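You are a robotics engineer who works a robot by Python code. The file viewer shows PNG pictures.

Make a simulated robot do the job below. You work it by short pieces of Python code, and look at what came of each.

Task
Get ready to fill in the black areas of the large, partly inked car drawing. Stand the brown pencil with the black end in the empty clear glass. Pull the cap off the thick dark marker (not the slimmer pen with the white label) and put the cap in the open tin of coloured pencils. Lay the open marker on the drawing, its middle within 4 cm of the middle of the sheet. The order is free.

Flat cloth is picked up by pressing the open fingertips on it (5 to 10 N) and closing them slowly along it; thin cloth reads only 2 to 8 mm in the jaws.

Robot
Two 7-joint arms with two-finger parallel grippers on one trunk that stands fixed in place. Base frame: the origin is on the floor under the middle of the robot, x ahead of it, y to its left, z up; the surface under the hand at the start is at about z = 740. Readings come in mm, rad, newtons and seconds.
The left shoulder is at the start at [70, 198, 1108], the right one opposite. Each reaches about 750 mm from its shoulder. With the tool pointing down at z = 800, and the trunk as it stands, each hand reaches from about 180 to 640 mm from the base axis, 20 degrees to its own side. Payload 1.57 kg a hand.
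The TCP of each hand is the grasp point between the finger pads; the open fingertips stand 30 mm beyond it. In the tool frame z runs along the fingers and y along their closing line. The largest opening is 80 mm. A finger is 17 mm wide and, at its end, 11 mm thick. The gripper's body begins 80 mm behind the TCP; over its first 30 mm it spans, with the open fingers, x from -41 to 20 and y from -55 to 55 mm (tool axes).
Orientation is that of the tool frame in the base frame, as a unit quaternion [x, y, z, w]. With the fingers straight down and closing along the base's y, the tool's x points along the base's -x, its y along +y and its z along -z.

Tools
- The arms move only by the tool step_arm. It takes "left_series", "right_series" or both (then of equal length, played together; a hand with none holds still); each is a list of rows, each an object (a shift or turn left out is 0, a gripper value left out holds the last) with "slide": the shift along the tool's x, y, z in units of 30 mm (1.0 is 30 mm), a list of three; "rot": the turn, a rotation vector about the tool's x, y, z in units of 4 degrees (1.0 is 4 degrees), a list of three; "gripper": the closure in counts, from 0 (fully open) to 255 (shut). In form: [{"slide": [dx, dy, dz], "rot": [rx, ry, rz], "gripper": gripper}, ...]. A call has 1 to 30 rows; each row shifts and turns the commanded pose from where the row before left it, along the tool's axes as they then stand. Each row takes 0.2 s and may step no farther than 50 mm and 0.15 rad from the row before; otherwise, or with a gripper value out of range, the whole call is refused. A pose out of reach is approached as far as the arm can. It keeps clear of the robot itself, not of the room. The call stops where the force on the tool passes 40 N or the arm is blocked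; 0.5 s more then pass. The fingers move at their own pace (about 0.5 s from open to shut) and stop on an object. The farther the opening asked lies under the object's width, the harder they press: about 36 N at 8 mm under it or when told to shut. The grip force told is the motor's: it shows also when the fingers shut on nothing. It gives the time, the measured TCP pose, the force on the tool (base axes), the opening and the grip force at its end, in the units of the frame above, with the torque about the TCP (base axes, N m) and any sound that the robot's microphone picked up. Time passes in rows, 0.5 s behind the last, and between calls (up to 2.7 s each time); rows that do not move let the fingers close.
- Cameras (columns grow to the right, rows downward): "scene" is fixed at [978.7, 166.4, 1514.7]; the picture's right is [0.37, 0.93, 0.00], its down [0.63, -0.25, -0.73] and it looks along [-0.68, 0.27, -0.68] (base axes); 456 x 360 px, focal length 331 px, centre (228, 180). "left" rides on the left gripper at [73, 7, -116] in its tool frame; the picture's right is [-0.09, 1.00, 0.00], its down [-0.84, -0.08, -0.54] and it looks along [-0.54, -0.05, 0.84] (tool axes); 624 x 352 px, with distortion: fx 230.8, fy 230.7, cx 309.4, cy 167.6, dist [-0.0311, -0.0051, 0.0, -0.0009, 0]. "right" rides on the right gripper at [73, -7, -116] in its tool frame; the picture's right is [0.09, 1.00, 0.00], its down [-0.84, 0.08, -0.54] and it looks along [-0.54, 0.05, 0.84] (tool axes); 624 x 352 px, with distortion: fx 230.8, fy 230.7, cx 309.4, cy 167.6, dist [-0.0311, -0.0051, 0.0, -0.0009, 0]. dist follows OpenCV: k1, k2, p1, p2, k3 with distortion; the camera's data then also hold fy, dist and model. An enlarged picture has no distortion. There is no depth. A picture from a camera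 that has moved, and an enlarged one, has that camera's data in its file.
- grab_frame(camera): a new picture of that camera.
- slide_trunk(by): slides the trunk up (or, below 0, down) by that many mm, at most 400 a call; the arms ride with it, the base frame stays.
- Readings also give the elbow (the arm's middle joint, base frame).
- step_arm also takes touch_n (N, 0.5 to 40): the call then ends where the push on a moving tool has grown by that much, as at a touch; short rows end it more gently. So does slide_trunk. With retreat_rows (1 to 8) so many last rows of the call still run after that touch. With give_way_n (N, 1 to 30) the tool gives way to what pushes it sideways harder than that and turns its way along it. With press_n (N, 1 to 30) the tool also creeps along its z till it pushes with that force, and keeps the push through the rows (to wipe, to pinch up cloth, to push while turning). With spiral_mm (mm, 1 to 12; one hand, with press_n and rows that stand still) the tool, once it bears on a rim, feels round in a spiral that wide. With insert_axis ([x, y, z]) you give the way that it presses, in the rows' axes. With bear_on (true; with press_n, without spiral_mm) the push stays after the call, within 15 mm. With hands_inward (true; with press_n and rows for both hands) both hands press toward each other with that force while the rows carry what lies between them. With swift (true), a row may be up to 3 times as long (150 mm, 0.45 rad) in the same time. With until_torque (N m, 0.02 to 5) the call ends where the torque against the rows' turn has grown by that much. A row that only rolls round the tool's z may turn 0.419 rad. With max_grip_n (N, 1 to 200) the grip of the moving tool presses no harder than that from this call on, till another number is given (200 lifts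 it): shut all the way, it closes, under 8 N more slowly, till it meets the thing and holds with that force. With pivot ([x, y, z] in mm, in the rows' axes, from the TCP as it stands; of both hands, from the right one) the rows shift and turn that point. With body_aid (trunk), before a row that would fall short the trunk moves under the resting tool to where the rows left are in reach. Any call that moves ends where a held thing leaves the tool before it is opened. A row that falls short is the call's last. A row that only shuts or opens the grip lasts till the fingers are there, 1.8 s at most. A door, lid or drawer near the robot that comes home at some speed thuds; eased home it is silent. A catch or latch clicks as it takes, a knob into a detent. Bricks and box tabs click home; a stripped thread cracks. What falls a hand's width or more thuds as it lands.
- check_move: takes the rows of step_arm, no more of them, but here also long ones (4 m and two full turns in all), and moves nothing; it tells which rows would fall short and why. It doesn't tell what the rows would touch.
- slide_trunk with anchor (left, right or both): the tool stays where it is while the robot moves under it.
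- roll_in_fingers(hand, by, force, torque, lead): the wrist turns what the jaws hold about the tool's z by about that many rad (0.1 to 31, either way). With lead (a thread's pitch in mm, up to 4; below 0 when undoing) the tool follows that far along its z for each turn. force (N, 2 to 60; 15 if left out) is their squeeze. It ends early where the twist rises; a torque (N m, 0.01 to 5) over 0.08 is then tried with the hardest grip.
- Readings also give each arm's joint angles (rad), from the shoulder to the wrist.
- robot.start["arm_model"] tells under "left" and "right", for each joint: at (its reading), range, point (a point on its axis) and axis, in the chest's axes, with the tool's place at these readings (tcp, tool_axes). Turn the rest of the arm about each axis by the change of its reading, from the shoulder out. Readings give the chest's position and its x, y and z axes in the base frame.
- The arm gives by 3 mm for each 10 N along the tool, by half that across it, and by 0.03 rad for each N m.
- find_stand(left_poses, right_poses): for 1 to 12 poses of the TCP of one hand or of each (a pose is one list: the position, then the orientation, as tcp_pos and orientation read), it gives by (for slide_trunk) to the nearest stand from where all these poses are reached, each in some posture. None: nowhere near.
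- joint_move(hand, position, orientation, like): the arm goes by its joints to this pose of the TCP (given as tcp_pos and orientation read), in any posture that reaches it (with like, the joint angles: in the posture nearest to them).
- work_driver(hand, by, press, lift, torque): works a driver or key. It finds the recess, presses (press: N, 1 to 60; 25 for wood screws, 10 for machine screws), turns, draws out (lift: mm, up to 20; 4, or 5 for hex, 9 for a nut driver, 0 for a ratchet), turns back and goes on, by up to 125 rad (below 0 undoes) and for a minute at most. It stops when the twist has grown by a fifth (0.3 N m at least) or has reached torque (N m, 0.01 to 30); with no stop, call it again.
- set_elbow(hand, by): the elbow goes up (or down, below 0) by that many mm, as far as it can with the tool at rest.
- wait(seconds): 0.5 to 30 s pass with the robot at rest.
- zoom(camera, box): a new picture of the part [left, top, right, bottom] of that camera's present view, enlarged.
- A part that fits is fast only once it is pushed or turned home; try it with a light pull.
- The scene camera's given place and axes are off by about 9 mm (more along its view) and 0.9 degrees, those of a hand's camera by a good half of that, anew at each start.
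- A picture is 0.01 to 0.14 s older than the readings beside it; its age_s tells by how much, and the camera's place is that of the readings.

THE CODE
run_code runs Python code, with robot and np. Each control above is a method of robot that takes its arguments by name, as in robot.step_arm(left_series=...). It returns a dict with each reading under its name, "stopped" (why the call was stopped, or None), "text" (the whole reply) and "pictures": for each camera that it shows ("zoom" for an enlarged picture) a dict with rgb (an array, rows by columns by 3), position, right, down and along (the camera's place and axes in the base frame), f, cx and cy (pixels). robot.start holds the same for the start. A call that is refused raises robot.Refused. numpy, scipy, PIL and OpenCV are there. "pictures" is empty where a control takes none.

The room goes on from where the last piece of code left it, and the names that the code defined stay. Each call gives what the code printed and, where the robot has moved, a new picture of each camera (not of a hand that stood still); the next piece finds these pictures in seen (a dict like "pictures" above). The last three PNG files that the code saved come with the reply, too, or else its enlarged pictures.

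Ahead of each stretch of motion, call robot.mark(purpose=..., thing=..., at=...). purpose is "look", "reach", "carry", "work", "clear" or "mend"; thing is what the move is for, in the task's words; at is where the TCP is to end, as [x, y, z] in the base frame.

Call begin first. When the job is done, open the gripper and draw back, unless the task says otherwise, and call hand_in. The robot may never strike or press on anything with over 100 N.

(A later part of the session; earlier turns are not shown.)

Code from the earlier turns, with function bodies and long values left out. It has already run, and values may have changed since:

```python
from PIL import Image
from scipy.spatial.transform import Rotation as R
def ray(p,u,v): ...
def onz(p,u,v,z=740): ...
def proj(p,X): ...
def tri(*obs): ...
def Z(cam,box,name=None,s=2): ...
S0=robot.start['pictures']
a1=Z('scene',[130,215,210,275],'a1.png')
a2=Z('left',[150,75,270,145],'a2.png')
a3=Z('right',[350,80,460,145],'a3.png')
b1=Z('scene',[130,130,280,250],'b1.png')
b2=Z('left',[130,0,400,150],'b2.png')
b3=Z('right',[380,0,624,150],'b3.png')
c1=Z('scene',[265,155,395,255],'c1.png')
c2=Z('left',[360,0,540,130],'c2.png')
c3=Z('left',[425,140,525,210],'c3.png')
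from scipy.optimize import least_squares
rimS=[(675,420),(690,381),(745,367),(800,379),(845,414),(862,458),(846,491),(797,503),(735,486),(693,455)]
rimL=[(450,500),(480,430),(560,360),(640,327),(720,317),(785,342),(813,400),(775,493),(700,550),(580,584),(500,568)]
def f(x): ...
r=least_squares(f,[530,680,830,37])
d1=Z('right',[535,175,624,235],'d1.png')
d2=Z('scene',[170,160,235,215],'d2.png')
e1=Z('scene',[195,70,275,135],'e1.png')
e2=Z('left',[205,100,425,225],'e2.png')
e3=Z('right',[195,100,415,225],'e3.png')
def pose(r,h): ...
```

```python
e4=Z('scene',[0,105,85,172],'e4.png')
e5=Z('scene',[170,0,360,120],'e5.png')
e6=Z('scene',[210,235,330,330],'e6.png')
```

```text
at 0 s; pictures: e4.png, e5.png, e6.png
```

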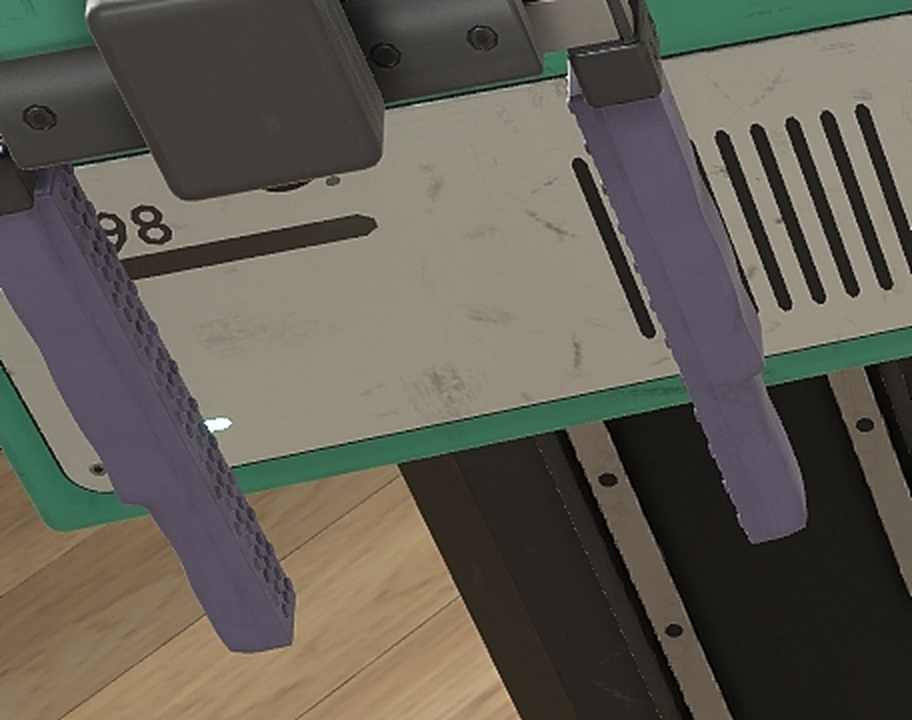

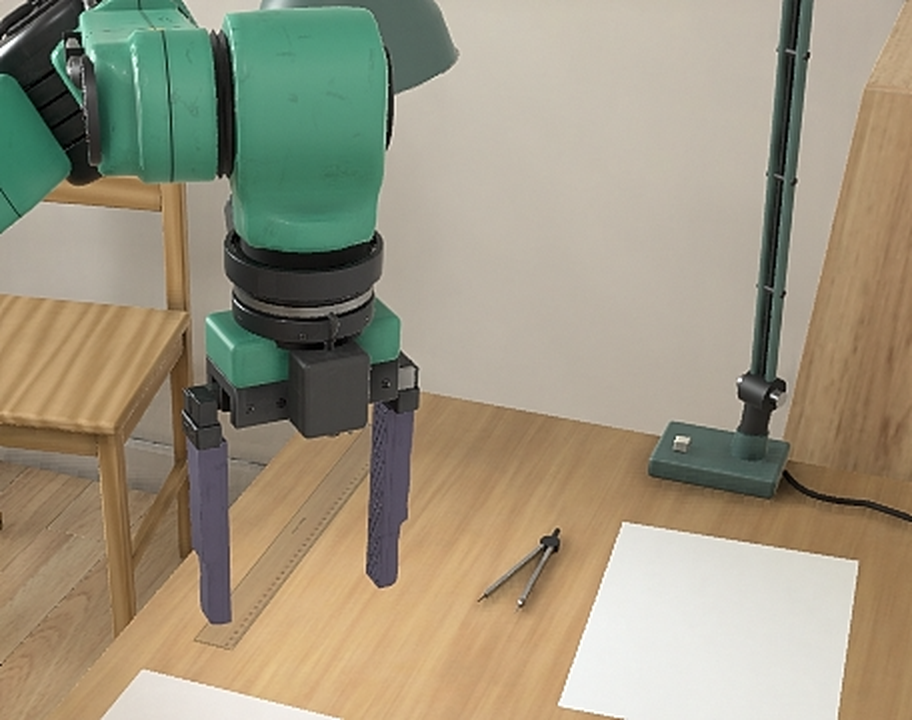

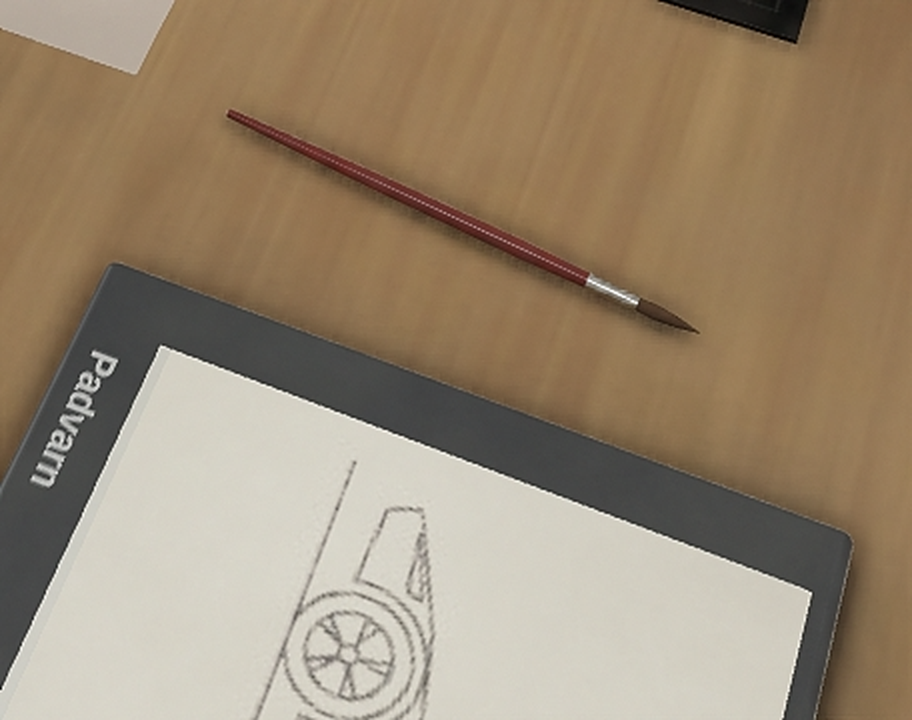

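```python
for p in (a1,b1,c1,d2,e1,e4,e5,e6,S0['scene']):p['cam']='scene'
for p in (a2,b2,c2,c3,e2,S0['left']):p['cam']='left'
for p in (a3,b3,d1,e3,S0['right']):p['cam']='right'
_Z=Z
def Z(cam,box,name=None,s=2):
    p=dict(_Z(cam,box,name,s));p['cam']=cam;return p
CAL={c:np.zeros(6) for c in('scene','left','right')}
def cor(p,cal=None):
    c=(cal or CAL)[p['cam']]
    M=np.c_[p['right'],p['down'],p['along']]
    q=dict(p);q['position']=p['position']+M@c[:3]
    M2=M@R.from_rotvec(c[3:]).as_matrix()
    q['right'],q['down'],q['along']=M2.T
    return q
LM={
'blue tip':[(a1,161,364),(a2,225,276),(a3,273,160)],
'blue end':[(a1,701,507),(a2,885,633),(a3,678,640)],
'joint':[(a1,595,359),(a2,762,436),(a3,709,423)],
'c1':[(b1,55,502),(b2,79,139),(b3,89,206)],
'c2':[(b1,592,689),(b2,726,613),(b3,332,661),(a3,1166,645),(e2,458,174),(e6,137,75)],
'ptip':[(d2,275,629),(b2,500,214),(b3,371,332)],
'pring':[(d2,467,197),(b3,729,10)],
'mat':[(c1,480,149),(c2,1005,236),(b3,1239,511)],
'brush0':[(e6,228,113),(e2,530,243)],
'brush1':[(e6,700,333),(e2,817,506)],
'pad':[(e6,161,346),(e2,407,450)],
'glass':[(c1,768,435),(c3,632,449),(d1,749,420)],
'tin a':[(c1,49,331),(c2,236,447),(b3,745,543)],
'tin b':[(c1,323,413),(c2,438,646)],
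'tin c':[(c1,406,146),(c2,908,232),(b3,1208,505)],
'tin d':[(c1,163,85),(b3,1219,301)],
'sq tip':[(d2,733,213),(b3,813,117)],
'tail':[(a1,246,283),(a2,310,200),(a3,428,108)],
'capend':[(a1,764,396),(a2,958,540),(a3,830,560)],
'pen end':[(b1,559,479),(b2,755,338),(b3,499,461)],
}
pl,Ql=pose(robot.start,'left');pr,Qr=pose(robot.start,'right')
# (picture,u,v,tcp,Q,x,side,width)
FT=[(e2,280,328,pl,Ql,-8.5,-1,80),(e2,249,213,pl,Ql,8.5,-1,80),(e2,934,279,pl,Ql,-8.5,1,80),(e2,939,153,pl,Ql,8.5,1,80),
(e3,289,277,pr,Qr,-8.5,-1,80),(e3,281,158,pr,Qr,8.5,-1,80),(e3,925,330,pr,Qr,-8.5,1,80),(e3,953,217,pr,Qr,8.5,1,80),
(e1,582,551,pl,Ql,8.5,1,80),(e1,611,583,pl,Ql,-8.5,1,80),(e1,269,660,pl,Ql,-8.5,-1,80),
(e4,293,644,pr,Qr,-8.5,-1,80),(e4,295,595,pr,Qr,8.5,-1,80),(e4,751,543,pr,Qr,-8.5,1,80)]
FLAT=['c1','c2']
def BA():
    global CAL,PT
    names=list(LM);X0=np.concatenate([tri(*LM[n])[0] for n in names])
    def un(x):return {c:x[6*i:6*i+6] for i,c in enumerate(('scene','left','right'))}
    def res(x):
        cal=un(x);r=[]
        r+=list(cal['scene']/np.r_[5,5,8,[.009]*3]);r+=list(cal['left']/np.r_[3,3,4,[.005]*3]);r+=list(cal['right']/np.r_[3,3,4,[.005]*3])
        r+=[x[18]/2,x[19]/1.0]
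        P=x[20:].reshape(-1,3)
        for n,X in zip(names,P):
            for p,u,v in LM[n]:r+=list((proj(cor(p,cal),X)-[u,v])/2.5)
        for p,u,v,t,Q,fx,s,w in FT:
            r+=list((proj(cor(p,cal),t+Q.apply([fx,s*(w/2+x[18]),30+x[19]]))-[u,v])/3)
        zs=[P[names.index(n)][2] for n in FLAT];r+=list((np.array(zs)-np.mean(zs))/.4)
        return np.array(r)
    o=least_squares(res,np.r_[np.zeros(20),X0],loss='soft_l1',x_scale='jac')
    CAL=un(o.x);PT=dict(zip(names,o.x[20:].reshape(-1,3)))
    print(CAL,o.x[18:20],'rms',np.sqrt(np.mean(o.fun**2)),'max',np.abs(o.fun).max())
    for n in names:print(n,PT[n].round(1),tri(*[(cor(p),u,v) for p,u,v in LM[n]])[1])
BA()
```

```text
{'scene': array([-9.296,  4.658, 18.543,  0.001,  0.001, -0.003]), 'left': array([-2.411, -1.289,  5.248, -0.009,  0.006,  0.   ]), 'right': array([ 3.792,  0.526,  3.83 ,  0.005,  0.006, -0.003])} [ 0.956 -0.625] rms 0.6502143893378383 max 2.6560407855075026
blue tip [367.7 152.9 744.1] [0.1, 0.3, 0.4]
blue end [456.3 262.4 745.1] [0.0, 0.5, 0.5]
joint [408.5 250.8 748.5] [0.1, 0.1, 0.2]
c1 [241.3 159.2 740.4] [0.3, 0.1, 0.4]
c2 [449.8 369.6 740.5] [0.3, 0.1, 0.7, 0.1, 0.6, 0.5]
ptip [278.5 308.4 743.1] [0.2, 0.3, 0.4]
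pring [149.8 399.7 742.5] [0.0, 0.0]
mat [315.6 813.8 743.4] [0.3, 0.6, 0.6]
brush0 [480.  393.4 744. ] [0.1, 0.1]
brush1 [620.3 505.  744.6] [0.0, 0.0]
pad [564.5 332.6 757. ] [0.1, 0.1]
glass [564.6 748.9 825.7] [0.3, 0.2, 0.4]
tin a [358.3 554.  754.2] [2.3, 2.5, 3.2]
tin b [443.1 641.  755.7] [0.0, 0.0]
tin c [310.6 771.6 755.3] [0.0, 1.2, 1.2]
tin d [226.7 685.5 755.4] [0.1, 0.1]
sq tip [178.8 463.  739.8] [0.1, 0.1]
tail [354.3 177.8 748. ] [0.4, 0.1, 0.4]
capend [434.4 285.2 749.2] [0.2, 0.3, 0.2]
pen end [329.4 399.3 749. ] [0.6, 0.8, 0.9]
at 0 s; pictures: none, as the robot has not moved
```

```python
def O(p,u,v,z=740.4):return onz(cor(p),u,v,z)
def T(*o):return tri(*[(cor(p),u,v) for p,u,v in o])
C=[PT['c1'],PT['c2'],O(b1,861,167),O(b1,425,57)];print(C,[np.linalg.norm(C[i]-C[i-1]) for i in range(4)]);MID=np.mean(C,0);print('mid',MID)
print('pencil end',O(d2,475,170,744),'ring',O(d2,467,197,745),'tip',O(d2,275,629,744))
print('square',O(b1,569,278,741),O(b1,470,186,741),O(b1,614,122,741),'pen tip',O(b2,962,39,744))
print('desk back',O(c3,318,515),O(c1,909,20),'front',O(S0['scene'],100,242))
print('lamp base',O(e5,715,470,750))
print('clip tip',T((a2,783,390),(a3,742,378)),'clip root',T((a2,944,474),(a3,846,494)),'clip bend',T((a2,846,424),(a3,785,420)))
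print('marker dia',np.linalg.norm(O(a2,580,305,748)-O(a2,548,365,748)), 'blue',np.linalg.norm(O(a2,580,445,745)-O(a2,558,483,745)))
AM=robot.start['arm_model']
def fk(h,q,chest=None,all=False):
    m=AM[h];chest=np.array(robot.start['chest position'] if chest is None else chest,float)
    Rm=np.eye(3);t=np.zeros(3);pts=[]
    for i in range(7):
        p=np.array(m['point'][i]);a=np.array(m['axis'][i]);a=a/np.linalg.norm(a)
        pts.append(Rm@p+t+chest)
        Ri=R.from_rotvec(a*(q[i]-m['at'][i])).as_matrix()
        t=Rm@(p-Ri@p)+t;Rm=Rm@Ri
    P=Rm@np.array(m['tcp'])+t+chest;M=Rm@np.array(m['tool_axes']).T
    return (P,M,pts) if all else (P,M)
print(fk('left',robot.start['left_joint angles'])[0])
def ori(az,tilt,cam=1,roll=0):
    """thing's axis has azimuth az; tool leans to point that way by tilt; cam=1: tool x along az; roll about the axis"""
    a=np.radians(az);t=np.radians(tilt);d=np.array([np.cos(a),np.sin(a),0]);up=np.array([0,0,1.])
    z=d*np.sin(t)-up*np.cos(t);x=cam*(d*np.cos(t)+up*np.sin(t));y=np.cross(z,x)
    return R.from_rotvec(d*np.radians(roll))*R.from_matrix(np.c_[x,y,z])
def P7(p,Q):return [float(v) for v in np.r_[p,Q.as_quat()]]
def stand(h,ps):
    try:
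        r=robot.find_stand(**{h+'_poses':[P7(*p) for p in ps]});return r['text']
    except robot.Refused as e:return str(e)
for az in(80,95,110,125):
  for tilt in(30,45,55):
    d=np.array([np.cos(np.radians(az)),np.sin(np.radians(az)),0]);Q=ori(az,tilt)
    g=np.r_[MID[:2],748]-25*d
    print(az,tilt,stand('right',[(g-Q.apply([0,0,25]),Q)]))
```

```text
[array([241.302, 159.227, 740.419]), array([449.825, 369.555, 740.478]), array([151.204, 664.839, 740.4  ]), array([-54.903, 454.332, 740.4  ])] [np.float64(418.1197340837884), np.float64(296.17545603120453), np.float64(419.96170661961804), np.float64(294.60735207937626)]
mid [196.857 411.988 740.424]
pencil end [142.134 404.558 744.   ] ring [152.537 398.866 745.   ] tip [279.361 308.221 744.   ]
square [180.095 463.022 741.   ] [ 81.252 437.806 741.   ] [ 55.054 541.947 741.   ] pen tip [240.177 484.094 744.   ]
desk back [651.933 748.453 740.4  ] [ 310.166 1084.864  740.4  ] front [307.822  40.49  740.4  ]
lamp base [-149.044 1058.461  750.   ]
clip tip (array([400.3, 256.2, 744.8]), [0.3, 0.3]) clip root (array([420.9, 284.9, 746.6]), [0.2, 0.2]) clip bend (array([407.9, 267.4, 745.8]), [0.6, 0.6])
marker dia 15.436563038212162 blue 10.636393140080214
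[ 325.725  428.449 1077.038]
80 30 by: None
80 45 by: None
80 55 by: None
95 30 by: None
95 45 by: None
95 55 by: -200.0
110 30 by: None
110 45 by: None
110 55 by: -200.0
125 30 by: None
125 45 by: None
125 55 by: None
at 0 s; pictures: scene
```

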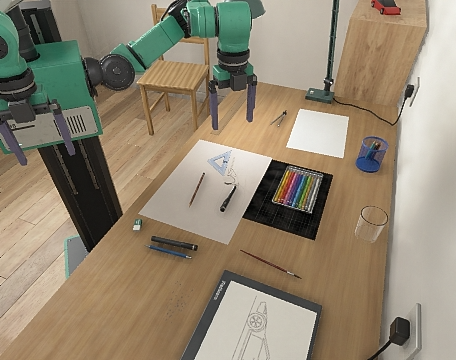

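```python
def D(az,el=0):
    a,e=np.radians([az,el]);return np.array([np.cos(a)*np.cos(e),np.sin(a)*np.cos(e),np.sin(e)])
import time;t0=time.time()
for mid in([197,412],[203,402],[207,395]):
 for az in(85,100,115):
  out=[]
  for tilt in(35,40,45,50):
    Q=ori(az,tilt);g=np.r_[mid,748]-35*D(az)
    out.append((tilt,stand('right',[(g-Q.apply([0,0,27]),Q)])))
  print(mid,az,out)
print(time.time()-t0)
G=PT['glass']
for tilt in(30,40,45):
  for lean in(15,25,35):
    az=48;dp=D(az,-(90-lean));low=np.r_[G[:2],752]+D(az)*min(22,40*np.tan(np.radians(lean)))
    g=low-125*dp
    Q=ori(az,tilt+90-lean,1)
    Q=ori(az,0,-1)
    # tool z makes (90-tilt) with the pencil, on its upper side
    el=-(90-lean)+(90-tilt)
    Q=ori(az,90+el,-1)
    print(tilt,lean,'el',el,g.round(),stand('left',[(g-Q.apply([0,0,27]),Q)]),stand('left',[(g-Q.apply([0,0,27])-dp*100,Q)]))
```

```text
[197, 412] 85 [(35, 'by: None'), (40, 'by: None'), (45, 'by: None'), (50, 'by: None')]
[197, 412] 100 [(35, 'by: None'), (40, 'by: None'), (45, 'by: -100.0'), (50, 'by: -100.0')]
[197, 412] 115 [(35, 'by: None'), (40, 'by: None'), (45, 'by: None'), (50, 'by: -200.0')]
[203, 402] 85 [(35, 'by: None'), (40, 'by: None'), (45, 'by: None'), (50, 'by: -100.0')]
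[203, 402] 100 [(35, 'by: None'), (40, 'by: None'), (45, 'by: -200.0'), (50, 'by: -100.0')]
[203, 402] 115 [(35, 'by: None'), (40, 'by: None'), (45, 'by: -200.0'), (50, 'by: -200.0')]
[207, 395] 85 [(35, 'by: None'), (40, 'by: None'), (45, 'by: None'), (50, 'by: -100.0')]
[207, 395] 100 [(35, 'by: None'), (40, 'by: None'), (45, 'by: -100.0'), (50, 'by: -100.0')]
[207, 395] 115 [(35, 'by: None'), (40, 'by: None'), (45, 'by: -200.0'), (50, 'by: -200.0')]
4.299968957901001
30 15 el -15 [550. 733. 873.] by: -200.0 by: -100.0
30 25 el -5 [542. 724. 865.] by: -200.0 by: -100.0
30 35 el 5 [531. 712. 854.] by: -300.0 by: 0.0
40 15 el -25 [550. 733. 873.] by: -100.0 by: 0.0
40 25 el -15 [542. 724. 865.] by: -200.0 by: -100.0
40 35 el -5 [531. 712. 854.] by: -200.0 by: 0.0
45 15 el -30 [550. 733. 873.] by: -100.0 by: 0.0
45 25 el -20 [542. 724. 865.] by: -100.0 by: -100.0
45 35 el -10 [531. 712. 854.] by: -200.0 by: 0.0
at 0 s; pictures: scene
```

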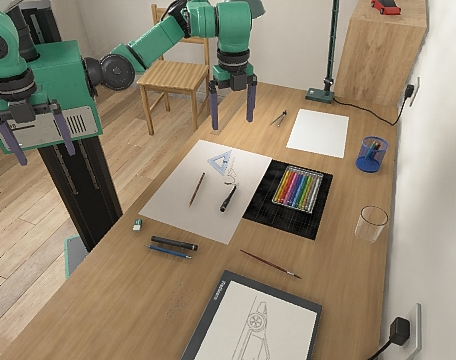

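```python
def ik(h,p,Q,q0,dz=0,w=0.02):
    ch=np.array(robot.start['chest position'])+[0,0,dz];rg=np.array(AM[h]['range']);q0=np.clip(q0,rg[:,0]+.02,rg[:,1]-.02)
    def f(q):
        P,M=fk(h,q,ch)
        return np.r_[(P-p),200*(R.from_matrix(M)*Q.inv()).as_rotvec(),w*10*(q-q0),0.3*((q-rg.mean(1))/(rg[:,1]-rg[:,0])*2)**5]
    o=least_squares(f,q0,bounds=(rg[:,0],rg[:,1]));return o.x,np.linalg.norm(o.fun[:6]),fk(h,o.x,ch,True)[2]
from scipy.spatial.transform import Slerp
def follow(h,ps,dz,q=None,p0=None):
    q=np.array(robot.start[h+'_joint angles']) if q is None else q
    if p0 is None:p0=pose(robot.start,h);p0=(p0[0]+[0,0,dz],p0[1])
    for n,(p,Q) in ps.items():
        sl=Slerp([0,1],R.concatenate([p0[1],Q]));me=0
        for s in np.linspace(0,1,9)[1:]:
            q,e,pts=ik(h,p0[0]*(1-s)+p*s,sl(s),q,dz);me=max(me,e)
        print(' ',h,n,q.round(2),'err',round(e,1),round(me,1),'elbow',pts[3].round(),'wrist',pts[5].round());p0=(p,Q)
def at(g,Q,off=(0,0,25)):return (np.array(g,float)-Q.apply(off),Q)
ptip=np.array([278.8,308.3,744]);pend=np.array([141.5,405.3,744]);pd=(pend-ptip)/np.linalg.norm(pend-ptip);paz=np.degrees(np.arctan2(pd[1],pd[0]));print(paz,np.linalg.norm(pend-ptip))
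md=PT['capend']-PT['tail'];md[2]=0;print(np.linalg.norm(md));md/=np.linalg.norm(md);maz=np.degrees(np.arctan2(md[1],md[0]));print(maz)
pg=pend-125*pd
TIN=np.mean([PT['tin '+k] for k in 'abcd'],0);print(TIN)
LP={'grasp':at(pg,ori(paz,30,1)),'over':at([505,685,965],ori(48,82,-1)),'in':at([542,724,865],ori(48,82,-1)),
 'cap':at([390,330,830],ori(80,-10,1)),'tin':at([345,645,760],ori(135,-10,1))}
RP={'grasp':at(PT['tail']+25*md,ori(maz,48,1)),'hold':at([375,245,830],ori(80,48,1,-35)),'lay':at(np.r_[200,405,748]-35*D(100),ori(100,48,1))}
print(robot.find_stand(left_poses=[P7(*p) for p in LP.values()],right_poses=[P7(*p) for p in RP.values()])['text'])
for dz in(-120,-160):
    print(dz);follow('left',LP,dz);follow('right',RP,dz)
```

```text
144.75947627309955 168.10797125657072
133.99865885569926
53.302066069806024
[334.685 663.014 755.15 ]
by: None
-120
  left grasp [-0.29  2.16  0.05  2.47  1.91 -1.46  0.27] err 0.0 0.0 elbow [ 137.  405. 1115.] wrist [340. 265. 948.]
  left over [ 1.13  1.72 -1.34  1.59  0.04 -0.7   1.72] err 0.0 0.0 elbow [ 64. 449. 998.] wrist [349. 512. 998.]
  left in [ 0.94  1.43 -1.35  1.08 -0.34 -0.5   2.15] err 0.0 0.0 elbow [124. 442. 956.] wrist [386. 551. 898.]
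  left cap [ 1.41  1.44 -1.19  1.6  -1.4   1.79  1.6 ] err 0.0 0.0 elbow [129. 443. 989.] wrist [ 397.  370. 1061.]
  left tin [ 1.46  1.3  -1.31  0.2  -1.57  1.63  1.26] err 0.0 0.0 elbow [162. 432. 985.] wrist [316. 674. 991.]
  right grasp [ 2.42 -0.31 -2.34  2.05  2.86  0.44  3.  ] err 52.8 52.8 elbow [ 237. -102. 1148.] wrist [319.  18. 893.]
  right hold [ 2.82 -0.4  -2.19  2.03  2.86  0.33  2.66] err 43.3 50.1 elbow [ 155.  -80. 1192.] wrist [301.  62. 981.]
  right lay [ 1.8  -0.4  -1.93  1.58  2.01 -0.25  3.  ] err 38.4 40.2 elbow [ 286.  -77. 1027.] wrist [285. 192. 901.]
-160
  left grasp [-0.13  2.2   0.06  2.47  2.05 -1.54  0.21] err 0.0 0.0 elbow [ 117.  399. 1092.] wrist [340. 265. 948.]
  left over [ 1.11  1.71 -1.19  1.61  0.18 -0.74  1.54] err 0.0 0.0 elbow [ 65. 449. 962.] wrist [349. 512. 998.]
  left in [ 0.97  1.47 -1.28  1.16 -0.17 -0.52  1.93] err 0.0 0.0 elbow [117. 444. 926.] wrist [386. 551. 898.]
  left cap [-0.1   2.17 -0.05  1.61 -0.8   1.43  1.37] err 0.0 0.0 elbow [ 112.  405. 1084.] wrist [ 397.  370. 1061.]
  left tin [-0.83  1.99 -0.46  0.42 -0.07  1.51  1.19] err 0.0 0.0 elbow [154. 431. 991.] wrist [316. 674. 991.]
  right grasp [ 2.52 -0.22 -2.29  2.09  2.86  0.33  3.  ] err 55.3 55.3 elbow [ 224. -124. 1132.] wrist [321.  17. 893.]
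  right hold [ 2.97 -0.4  -2.15  2.02  2.86  0.26  2.78] err 30.9 51.5 elbow [ 123.  -80. 1162.] wrist [290.  72. 975.]
  right lay [ 2.06 -0.4  -1.89  1.66  2.24 -0.19  3.  ] err 32.4 32.4 elbow [ 268.  -77. 1042.] wrist [275. 186. 905.]
at 0 s; pictures: scene
```

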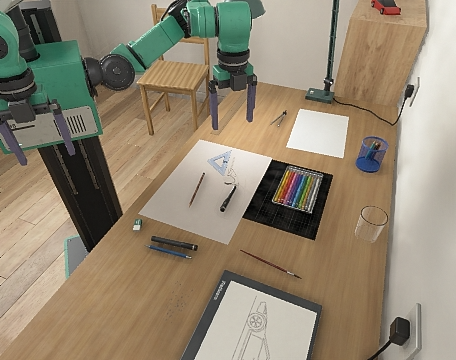

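```python
def okat(h,p,dzs=(0,-60,-100,-130,-160,-200)):
    return [stand(h,[(p[0]-[0,0,dz],p[1])])[4:] for dz in dzs]
for h,PS in(('left',LP),('right',RP)):
    for n,p in PS.items():print(h,n,okat(h,p))
for t in (0,15,22):print('pencil tilt',t,okat('left',at(pg,ori(paz,t,1))))
RP2={'grasp':at(PT['tail']+25*md,ori(maz,46,-1)),'hold':at([375,245,830],ori(80,46,-1,-35)),'lay':at(np.r_[200,405,748]-35*D(100),ori(100,46,-1))}
for n,p in RP2.items():print('cam under',n,okat('right',p))
follow('right',RP2,-150)
follow('right',RP,-150,q=np.array([1.6,.2,-1.5,2,0,.5,0]),p0=RP['grasp'])
follow('right',RP,-150,q=np.array([1.6,.2,-1.5,2,1.5,-.5,-1.5]),p0=RP['grasp'])
f1=Z('scene',[0,0,228,180],'f1.png')
```

```text
left grasp ['0.0', '0.0', '0.0', '0.0', '0.0', '0.0']
left over ['0.0', '0.0', '0.0', '0.0', '0.0', '0.0']
left in ['-200.0', '-100.0', '-100.0', '-100.0', '0.0', '0.0']
left cap ['0.0', '0.0', '0.0', '0.0', '0.0', '0.0']
left tin ['None', 'None', 'None', 'None', 'None', 'None']
right grasp ['0.0', '0.0', '0.0', '0.0', '0.0', '0.0']
right hold ['0.0', '0.0', '0.0', '0.0', '0.0', '0.0']
right lay ['-100.0', '-100.0', '0.0', '0.0', '0.0', '0.0']
pencil tilt 0 ['0.0', '0.0', '0.0', '0.0', '0.0', '0.0']
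pencil tilt 15 ['0.0', '0.0', '0.0', '0.0', '0.0', '0.0']
pencil tilt 22 ['0.0', '0.0', '0.0', '0.0', '0.0', '0.0']
cam under grasp ['0.0', '0.0', '0.0', '0.0', '0.0', '0.0']
cam under hold ['0.0', '0.0', '0.0', '0.0', '0.0', '0.0']
cam under lay ['-200.0', '-100.0', '-100.0', '0.0', '0.0', '0.0']
  right grasp [ 1.57  0.21 -1.89  2.17  0.57 -1.01  1.39] err 0.0 0.0 elbow [ 320. -226.  950.] wrist [268.  62. 911.]
  right hold [ 1.58  0.09 -1.72  2.09  0.55 -1.13  0.64] err 0.0 0.0 elbow [ 321. -192.  955.] wrist [253.  95. 964.]
  right lay [ 1.31 -0.34 -1.67  1.67  1.05 -0.83  0.39] err 0.0 0.0 elbow [287. -88. 896.] wrist [235. 204. 911.]
  right grasp [ 1.72  0.16 -1.73  1.9  -2.22  0.88  1.12] err 0.0 0.0 elbow [ 319. -212.  991.] wrist [265.  58. 905.]
  right hold [ 1.95  0.04 -1.69  1.81 -2.17  0.83  0.51] err 0.0 0.0 elbow [ 304. -181. 1048.] wrist [256.  89. 959.]
  right lay [ 1.28 -0.36 -1.55  1.28 -1.75  0.78 -0.16] err 0.0 0.0 elbow [285. -84. 894.] wrist [237. 199. 905.]
  right grasp [ 1.32  0.25 -1.75  2.17  0.46 -1.13 -1.91] err 0.0 0.0 elbow [ 310. -233.  891.] wrist [265.  58. 905.]
  right hold [ 1.81  0.1  -1.87  2.11  0.54 -0.95 -2.28] err 0.0 0.0 elbow [ 316. -196. 1008.] wrist [256.  89. 959.]
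  right lay [ 1.54 -0.34 -1.8   1.7   1.1  -0.59 -2.58] err 0.0 0.0 elbow [296. -90. 944.] wrist [236. 199. 905.]
at 0 s; pictures: scene, f1.png
```

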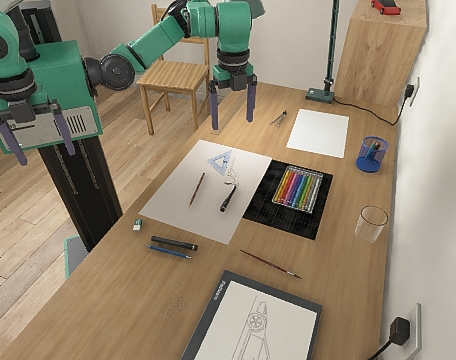

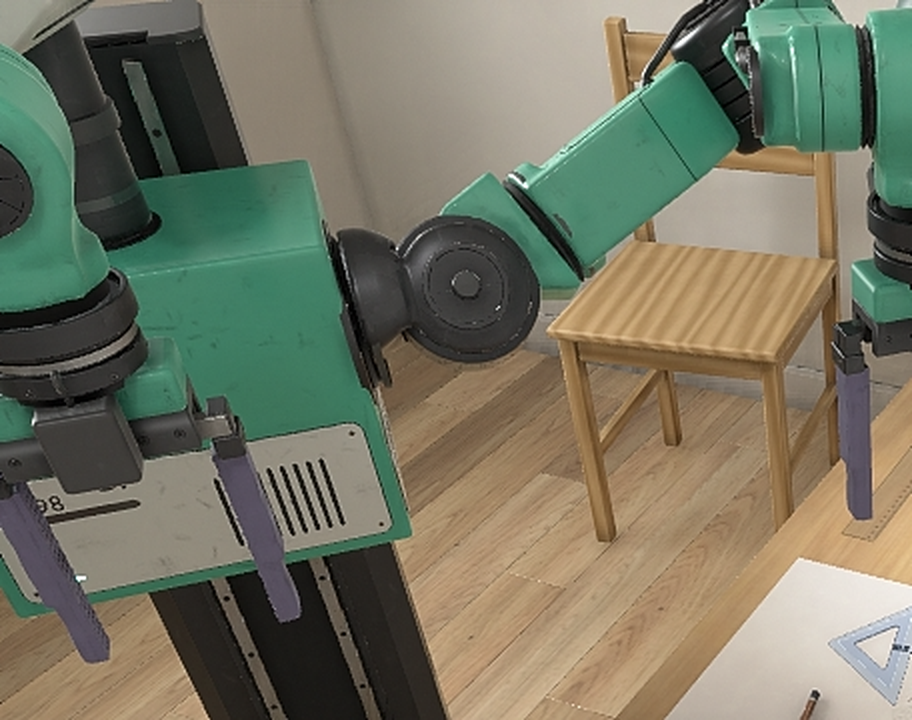

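```python
from scipy.interpolate import CubicSpline,PchipInterpolator
from scipy.spatial.transform import RotationSpline
LAST=robot.start
def cur(h):return pose(LAST,h)
def cnt(w):return int(round(np.clip(255*(1-w/80),0,255)))
def path(p0,wps,n=None,v=30,wv=0.11):
    ps=[p0]+list(wps)
    seg=[max(np.linalg.norm(b[0]-a[0])/v,(a[1].inv()*b[1]).magnitude()/wv,1e-3) for a,b in zip(ps,ps[1:])]
    s=np.r_[0,np.cumsum(seg)]
    if n is None:n=int(np.ceil(s[-1]*1.3))+1
    f=PchipInterpolator(s,np.array([p[0] for p in ps]));g=Slerp(s,R.concatenate([p[1] for p in ps]))
    u=(np.arange(n)+.5)/n;vel=np.minimum(1,np.minimum(u,1-u)/0.25);ss=np.cumsum(vel)/vel.sum()*s[-1];ss=np.minimum(ss,s[-1])
    return [(f(x),g(x)) for x in ss]
def rows(p0,pth,w=None):
    out=[];p,Q=p0
    for i,(p2,Q2) in enumerate(pth):
        r={'slide':[float(x) for x in Q.inv().apply(p2-p)/30],'rot':[float(x) for x in np.degrees((Q.inv()*Q2).as_rotvec())/4]}
        if w is not None and i==w[0]:r['gripper']=cnt(w[1])
        out.append(r);p,Q=p2,Q2
    return out
def plan(h,wps,n=None,w=None,**k):
    p0=cur(h);return rows(p0,path(p0,wps,n,**k),w)
def show(r,hs=('left','right')):
    print('t',r['t'],'stopped',r['stopped'],'chest',r['chest position'],{k:v for k,v in r.items() if 'sound' in k or 'heard' in k})
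    for h in hs:print(h,r[h+'_tcp_pos'],r[h+'_orientation'],'F',r[h+'_wrist_force'],'w',r[h+'_width'],'g',r[h+'_grasp_force'],'q',r[h+'_joint angles'],'elb',r[h+'_elbow'])
def go(left=None,right=None,**k):
    global LAST
    a={}
    if left:a['left_series']=left
    if right:a['right_series']=right
    LAST=robot.step_arm(**a,**k);show(LAST,[h[:-7] for h in a]);return LAST
def chk(left=None,right=None):
    a={}
    if left:a['left_series']=left
    if right:a['right_series']=right
    print(robot.check_move(**a)['text'])
def mark(pu,th,p):robot.mark(purpose=pu,thing=th,at=[float(round(x,1)) for x in p])
def low(Q,w=0):
    return min(Q.apply([x,y,30])[2] for x in(-8.5,8.5) for y in(-w/2-8,w/2+8))
Qp=ori(paz,27,1)
pg=pend-132*pd
# lowest fingertip corner (tool x=-8.5) goes to the sheet at pg
PG=(np.r_[pg[:2],741.0]-Qp.apply([-8.5,0,30]),Qp)
print(PG[0])
mark('reach','brown pencil with the black end',PG[0])
LAST=robot.slide_trunk(by=-170);show(LAST)
rw=plan('left',[(PG[0]+[0,0,30],Qp)],w=(1,30));print(len(rw));chk(rw)
chk(rows(cur('left'),[(PG[0]+[0,0,30],Qp),PG,(PG[0]+[10,10,80],Qp),at([505,685,975],ori(48,84,-1)),at([542,724,878],ori(48,84,-1))]))
```

```text
[254.247 325.646 771.589]
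t 2.6 stopped None chest [0.8, 0.9, 938.1] {}
left [327.2, 431.1, 907.0] [-0.001, 1.0, 0.0, -0.001] F [0.6, -0.2, 0.2] w 79.9 g 0.0 q [0.524, 2.059, -0.169, 1.944, 2.119, -1.763, 0.258] elb [35.9, 423.0, 1050.7]
right [329.5, 16.8, 928.1] [0.0, 1.0, -0.001, -0.001] F [-0.5, -0.5, -0.2] w 79.7 g 0.1 q [2.206, 0.389, -1.435, 1.918, 2.257, -1.698, 1.614] elb [261.6, -267.0, 1085.6]
11
every row is in reach
every row is in reach
at 3 s; pictures: scene, right, left
```

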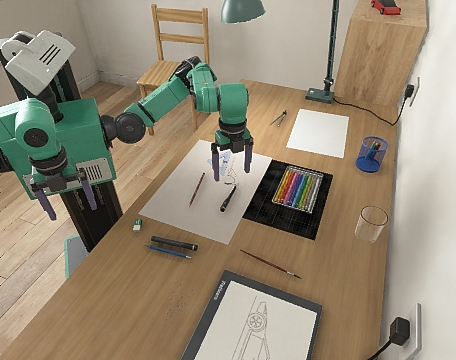

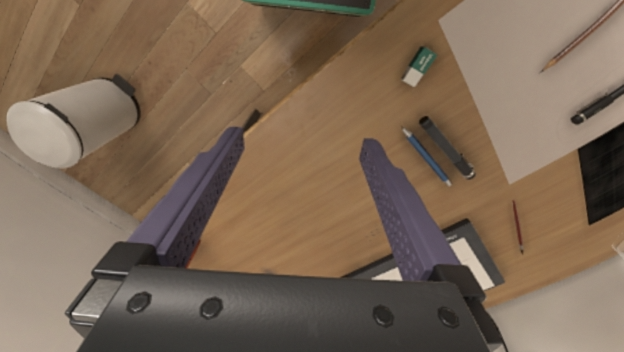

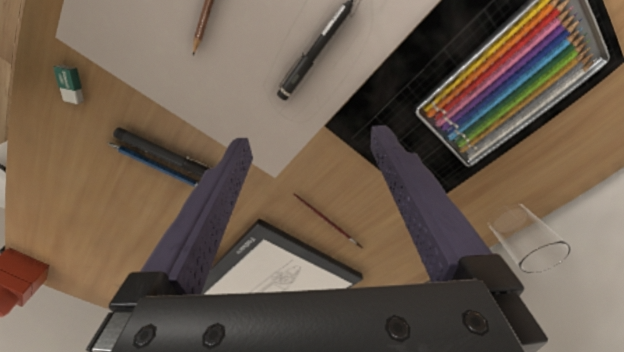

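```python
g1=Z('right',[370,105,520,190],'g1.png')
g2=Z('left',[90,20,340,190],'g2.png')
mark('reach','brown pencil with the black end',PG[0])
go(left=rw)
g3=Z('left',[190,30,440,230],'g3.png')
for g,ns in((g1,['blue tip','blue end','joint','c2','tail','capend']),(g2,['blue tip','ptip','c2','pen end']),(g3,['ptip','pring'])):
    print([(n,proj(cor(g),PT[n]).round()) for n in ns])
```

```text
t 5.7 stopped None chest [2.3, 1.2, 937.6] {}
left [252.7, 323.3, 801.9] [0.293, 0.928, 0.071, -0.219] F [-0.4, -1.1, 0.7] w 30.0 g 0.1 q [0.122, 2.126, 0.049, 2.485, 2.149, -1.709, 0.194] elb [79.6, 408.7, 1071.2]
[('blue tip', array([253., 188.])), ('blue end', array([646., 650.])), ('joint', array([705., 451.])), ('c2', array([1149.,  652.])), ('tail', array([430., 136.])), ('capend', array([818., 581.]))]
[('blue tip', array([202., 506.])), ('ptip', array([556., 167.])), ('c2', array([883., 650.])), ('pen end', array([910., 330.]))]
[('ptip', array([634., 565.])), ('pring', array([ 582., -130.]))]
at 6 s; pictures: scene, left, g1.png, g2.png, g3.png
```

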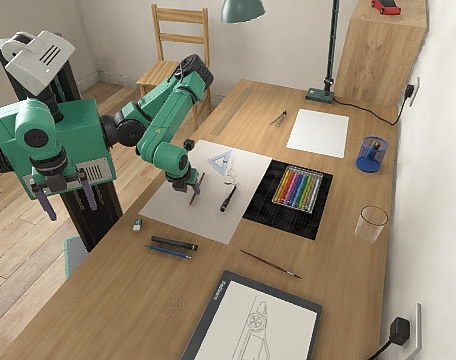

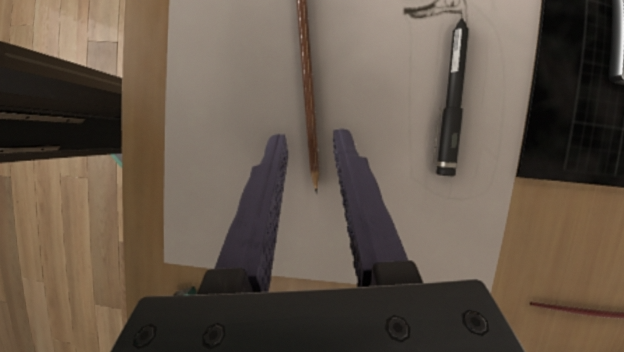

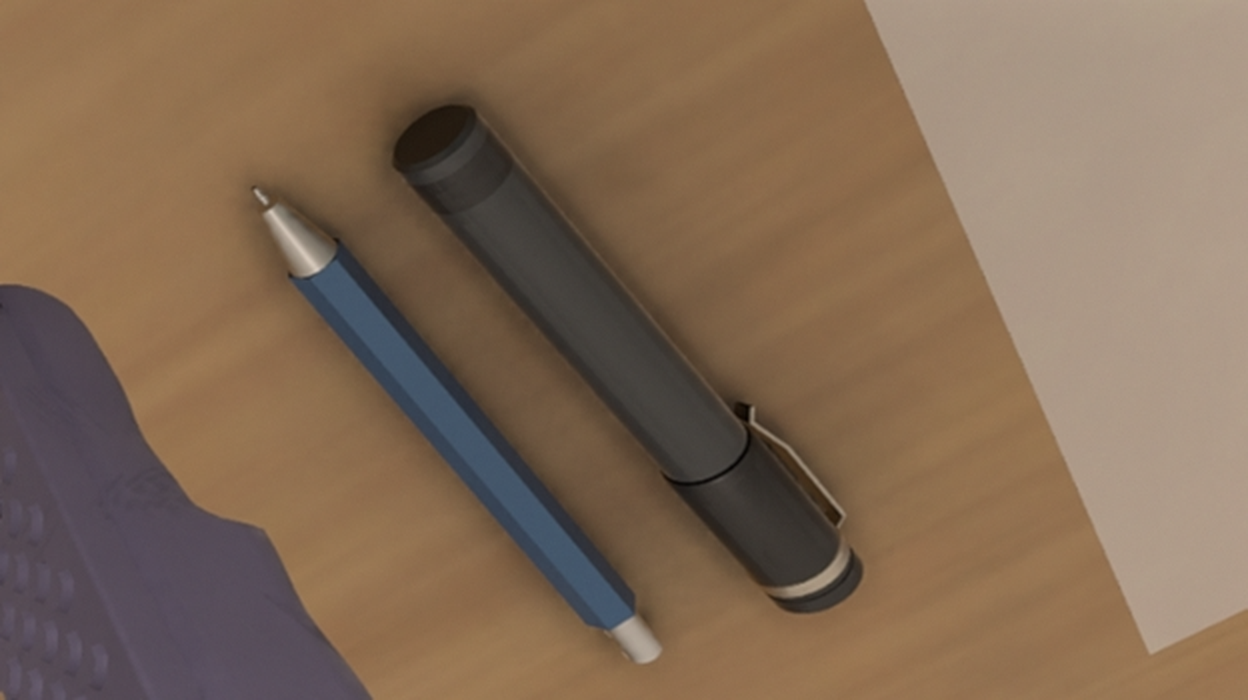

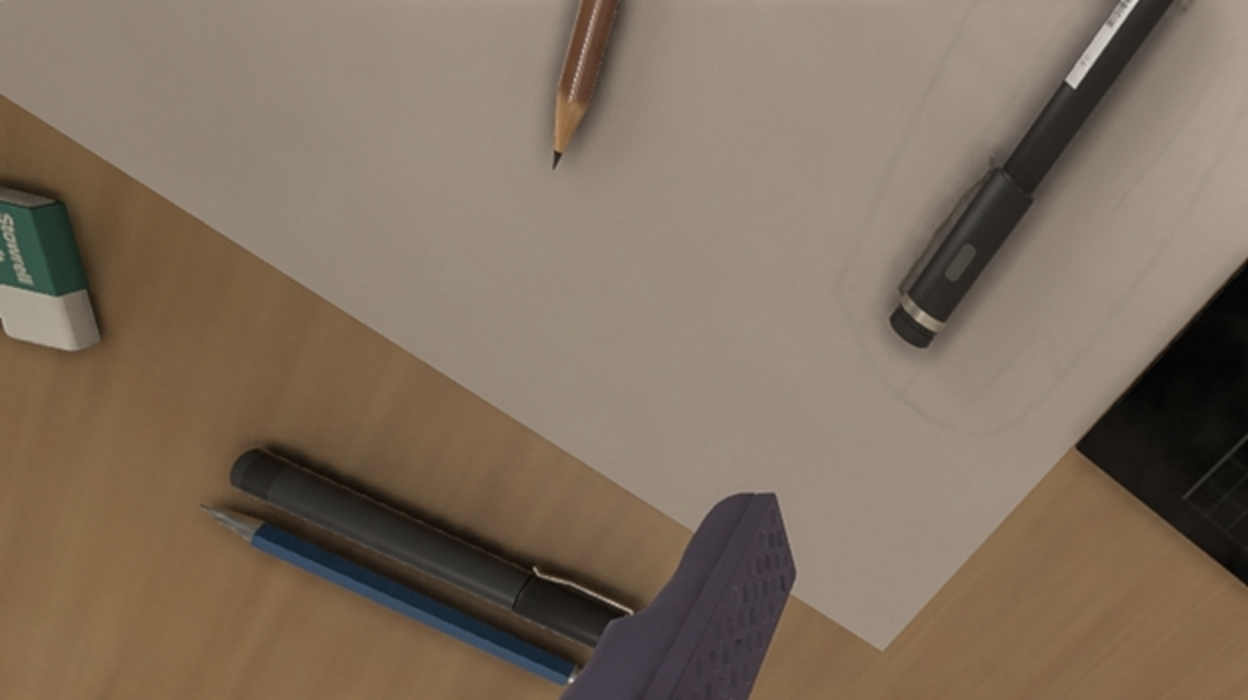

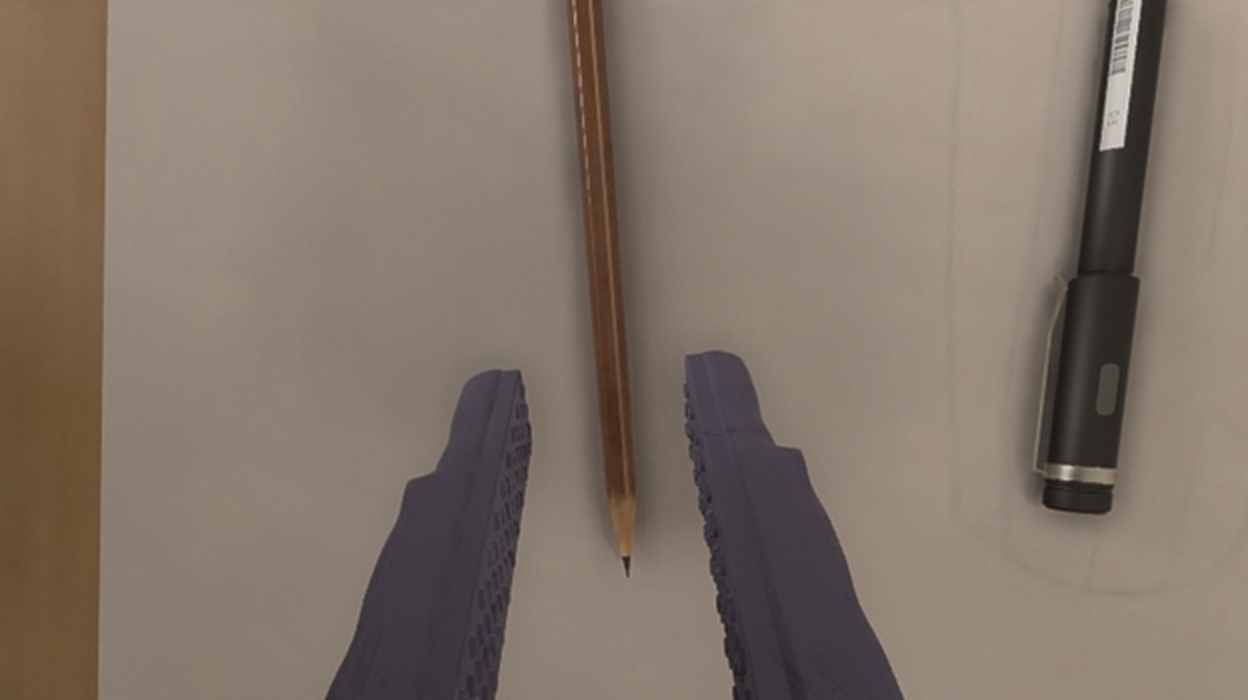

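```python
p,Q=cur('left')
A=O(g3,628,577,744);B=O(g3,585,0,744);print(A,B,Q.inv().apply(A-p),Q.inv().apply(B-p))
pd=(B-A)/np.linalg.norm(B-A);paz=np.degrees(np.arctan2(pd[1],pd[0]));pg=A+37*pd;Qp=ori(paz,27,1)
PG=(np.r_[pg[:2],740.4]-Qp.apply([-8.5,0,30]),Qp);print(paz,PG[0])
pth=[(PG[0]+[0,0,z],Qp) for z in(22,14,8,5,3.5,2.5,1.5,.5,-.5,-1.5,-2.5,-3.5)]
rw=rows(cur('left'),pth);chk(rw)
mark('reach','brown pencil with the black end',PG[0])
r=go(left=rw,touch_n=3);print(r['text'])
p,Q=cur('left');print('corner',p+Q.apply([-8.5,0,30]))
g4=Z('left',[230,80,400,210],'g4.png')
g5=Z('scene',[160,160,230,215],'g5.png')
```

```text
[279.704 305.446 744.   ] [171.647 382.376 744.   ] [-54.874   0.716  37.266] [63.708  1.542 96.7  ]
144.55158738255733 [254.488 323.398 770.989]
every row is in reach
t 8.3 stopped stopped in row 9 (left hand): the force on the tool changed by as much as was asked; the commanded pose now lies on the row's line, as far along as the tool got chest [2.4, 1.2, 937.6] {}
left [254.3, 322.9, 771.3] [0.298, 0.925, 0.071, -0.225] F [-0.2, -0.2, -0.2] w 30.0 g 0.1 q [0.01, 2.101, 0.031, 2.499, 2.049, -1.642, 0.22] elb [99.3, 412.4, 1066.0]
t: 8.3
left_tcp_pos: [254.3, 322.9, 771.3]
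left_orientation: [0.298, 0.925, 0.071, -0.225]
left_wrist_force: [-0.2, -0.2, -0.2]
left_torque: [0.01, 0.01, 0.0]
left_width: 30.0
left_grasp_force: 0.1
left_joint angles: [0.01, 2.101, 0.031, 2.499, 2.049, -1.642, 0.22]
left_elbow: [99.3, 412.4, 1066.0]
right_tcp_pos: [330.0, 16.8, 927.2]
right_orientation: [0.0, 1.0, -0.001, -0.001]
right_wrist_force: [0.3, 0.5, -0.4]
right_torque: [0.01, -0.01, 0.0]
right_width: 79.7
right_grasp_force: 0.1
right_joint angles: [2.206, 0.389, -1.435, 1.916, 2.258, -1.7, 1.614]
right_elbow: [263.3, -267.7, 1083.3]
left joints allow a turn about the tool's z of: [3.316, -2.967]
trunk travel left (down, up): [-511.0, 429.0]
chest position: [2.4, 1.2, 937.6]
chest axes: [[1.0, 0.0, -0.0019], [0.0, 1.0, -0.001], [0.0019, 0.001, 1.0]]
stopped in row 9 (left hand): the force on the tool changed by as much as was asked; the commanded pose now lies on the row's line, as far along as the tool got
corner [249.213 326.449 740.742]
at 8 s; pictures: scene, left, g4.png, g5.png
```

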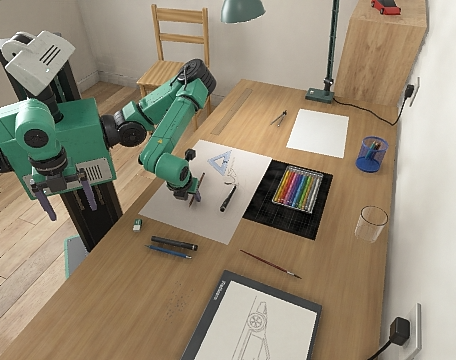

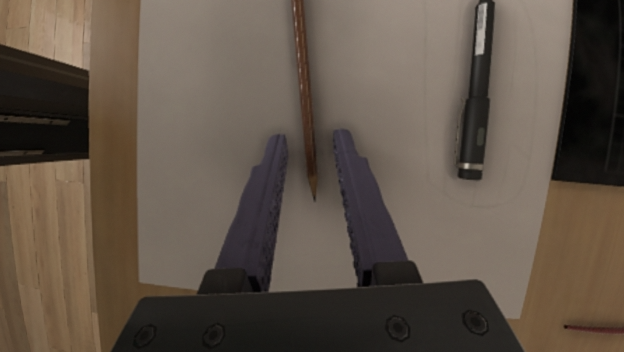

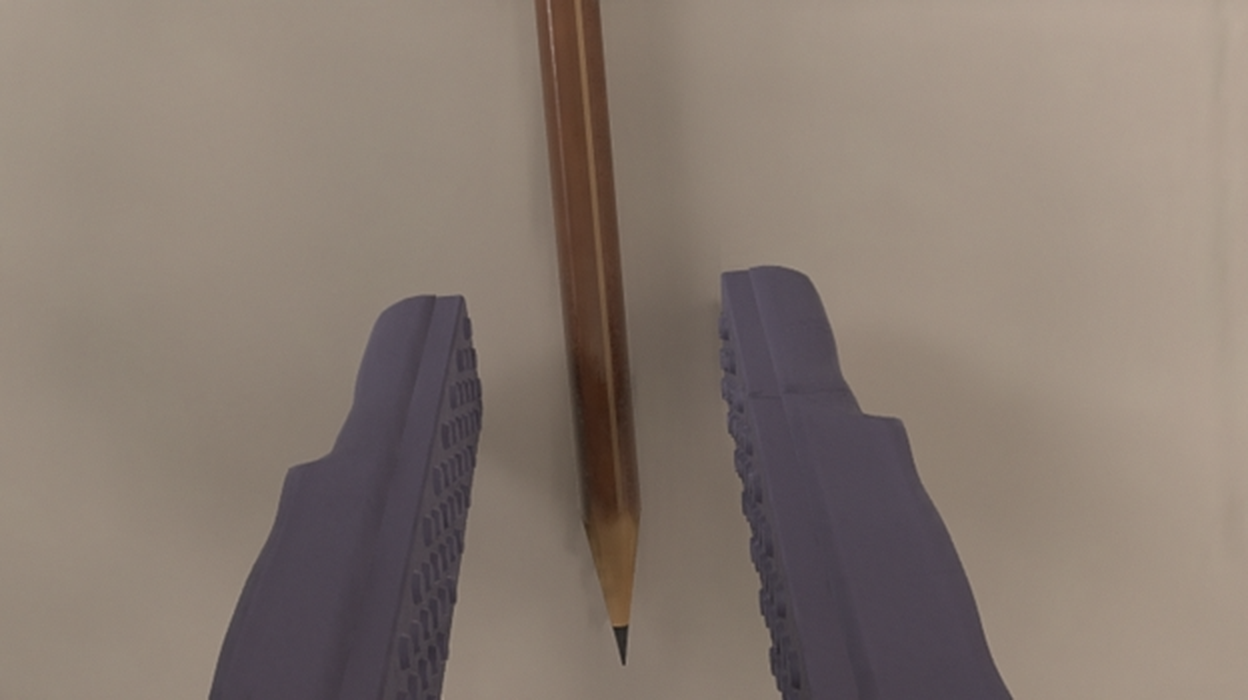

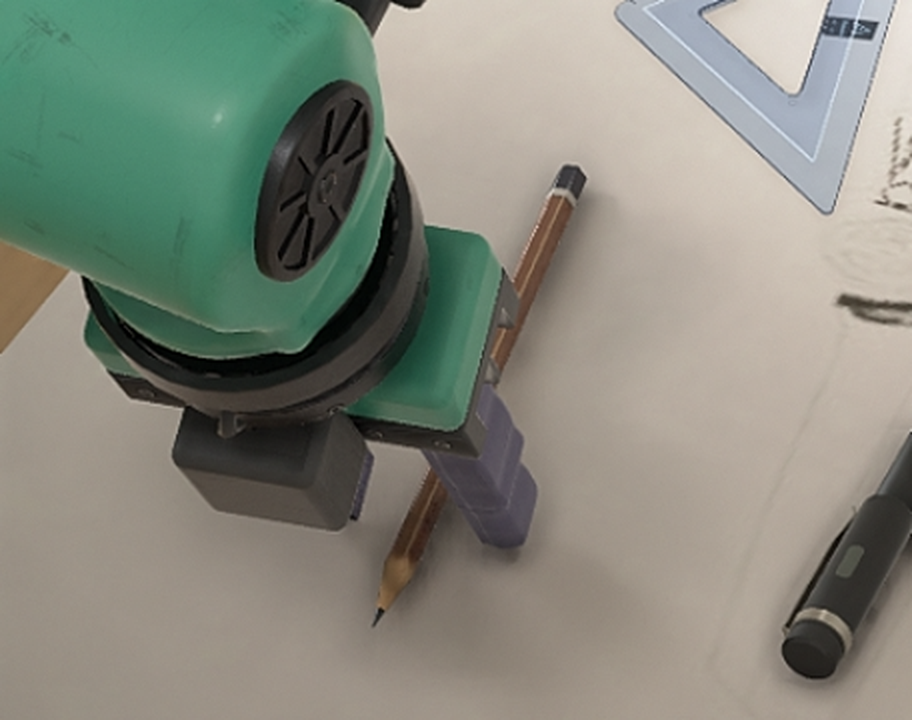

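```python
mark('reach','brown pencil with the black end',cur('left')[0])
r=go(left=[{'gripper':255}],max_grip_n=22)
g4=Z('left',[230,80,400,210],'g4.png')
g5=Z('scene',[160,160,230,215],'g5.png')
```

```text
t 9.5 stopped None chest [2.4, 1.2, 937.6] {}
left [254.6, 323.4, 771.3] [0.298, 0.925, 0.069, -0.227] F [-0.4, -0.9, -0.6] w 6.9 g 26.8 q [0.009, 2.1, 0.031, 2.494, 2.051, -1.644, 0.215] elb [98.8, 411.0, 1062.4]
at 10 s; pictures: scene, left, g4.png, g5.png
```

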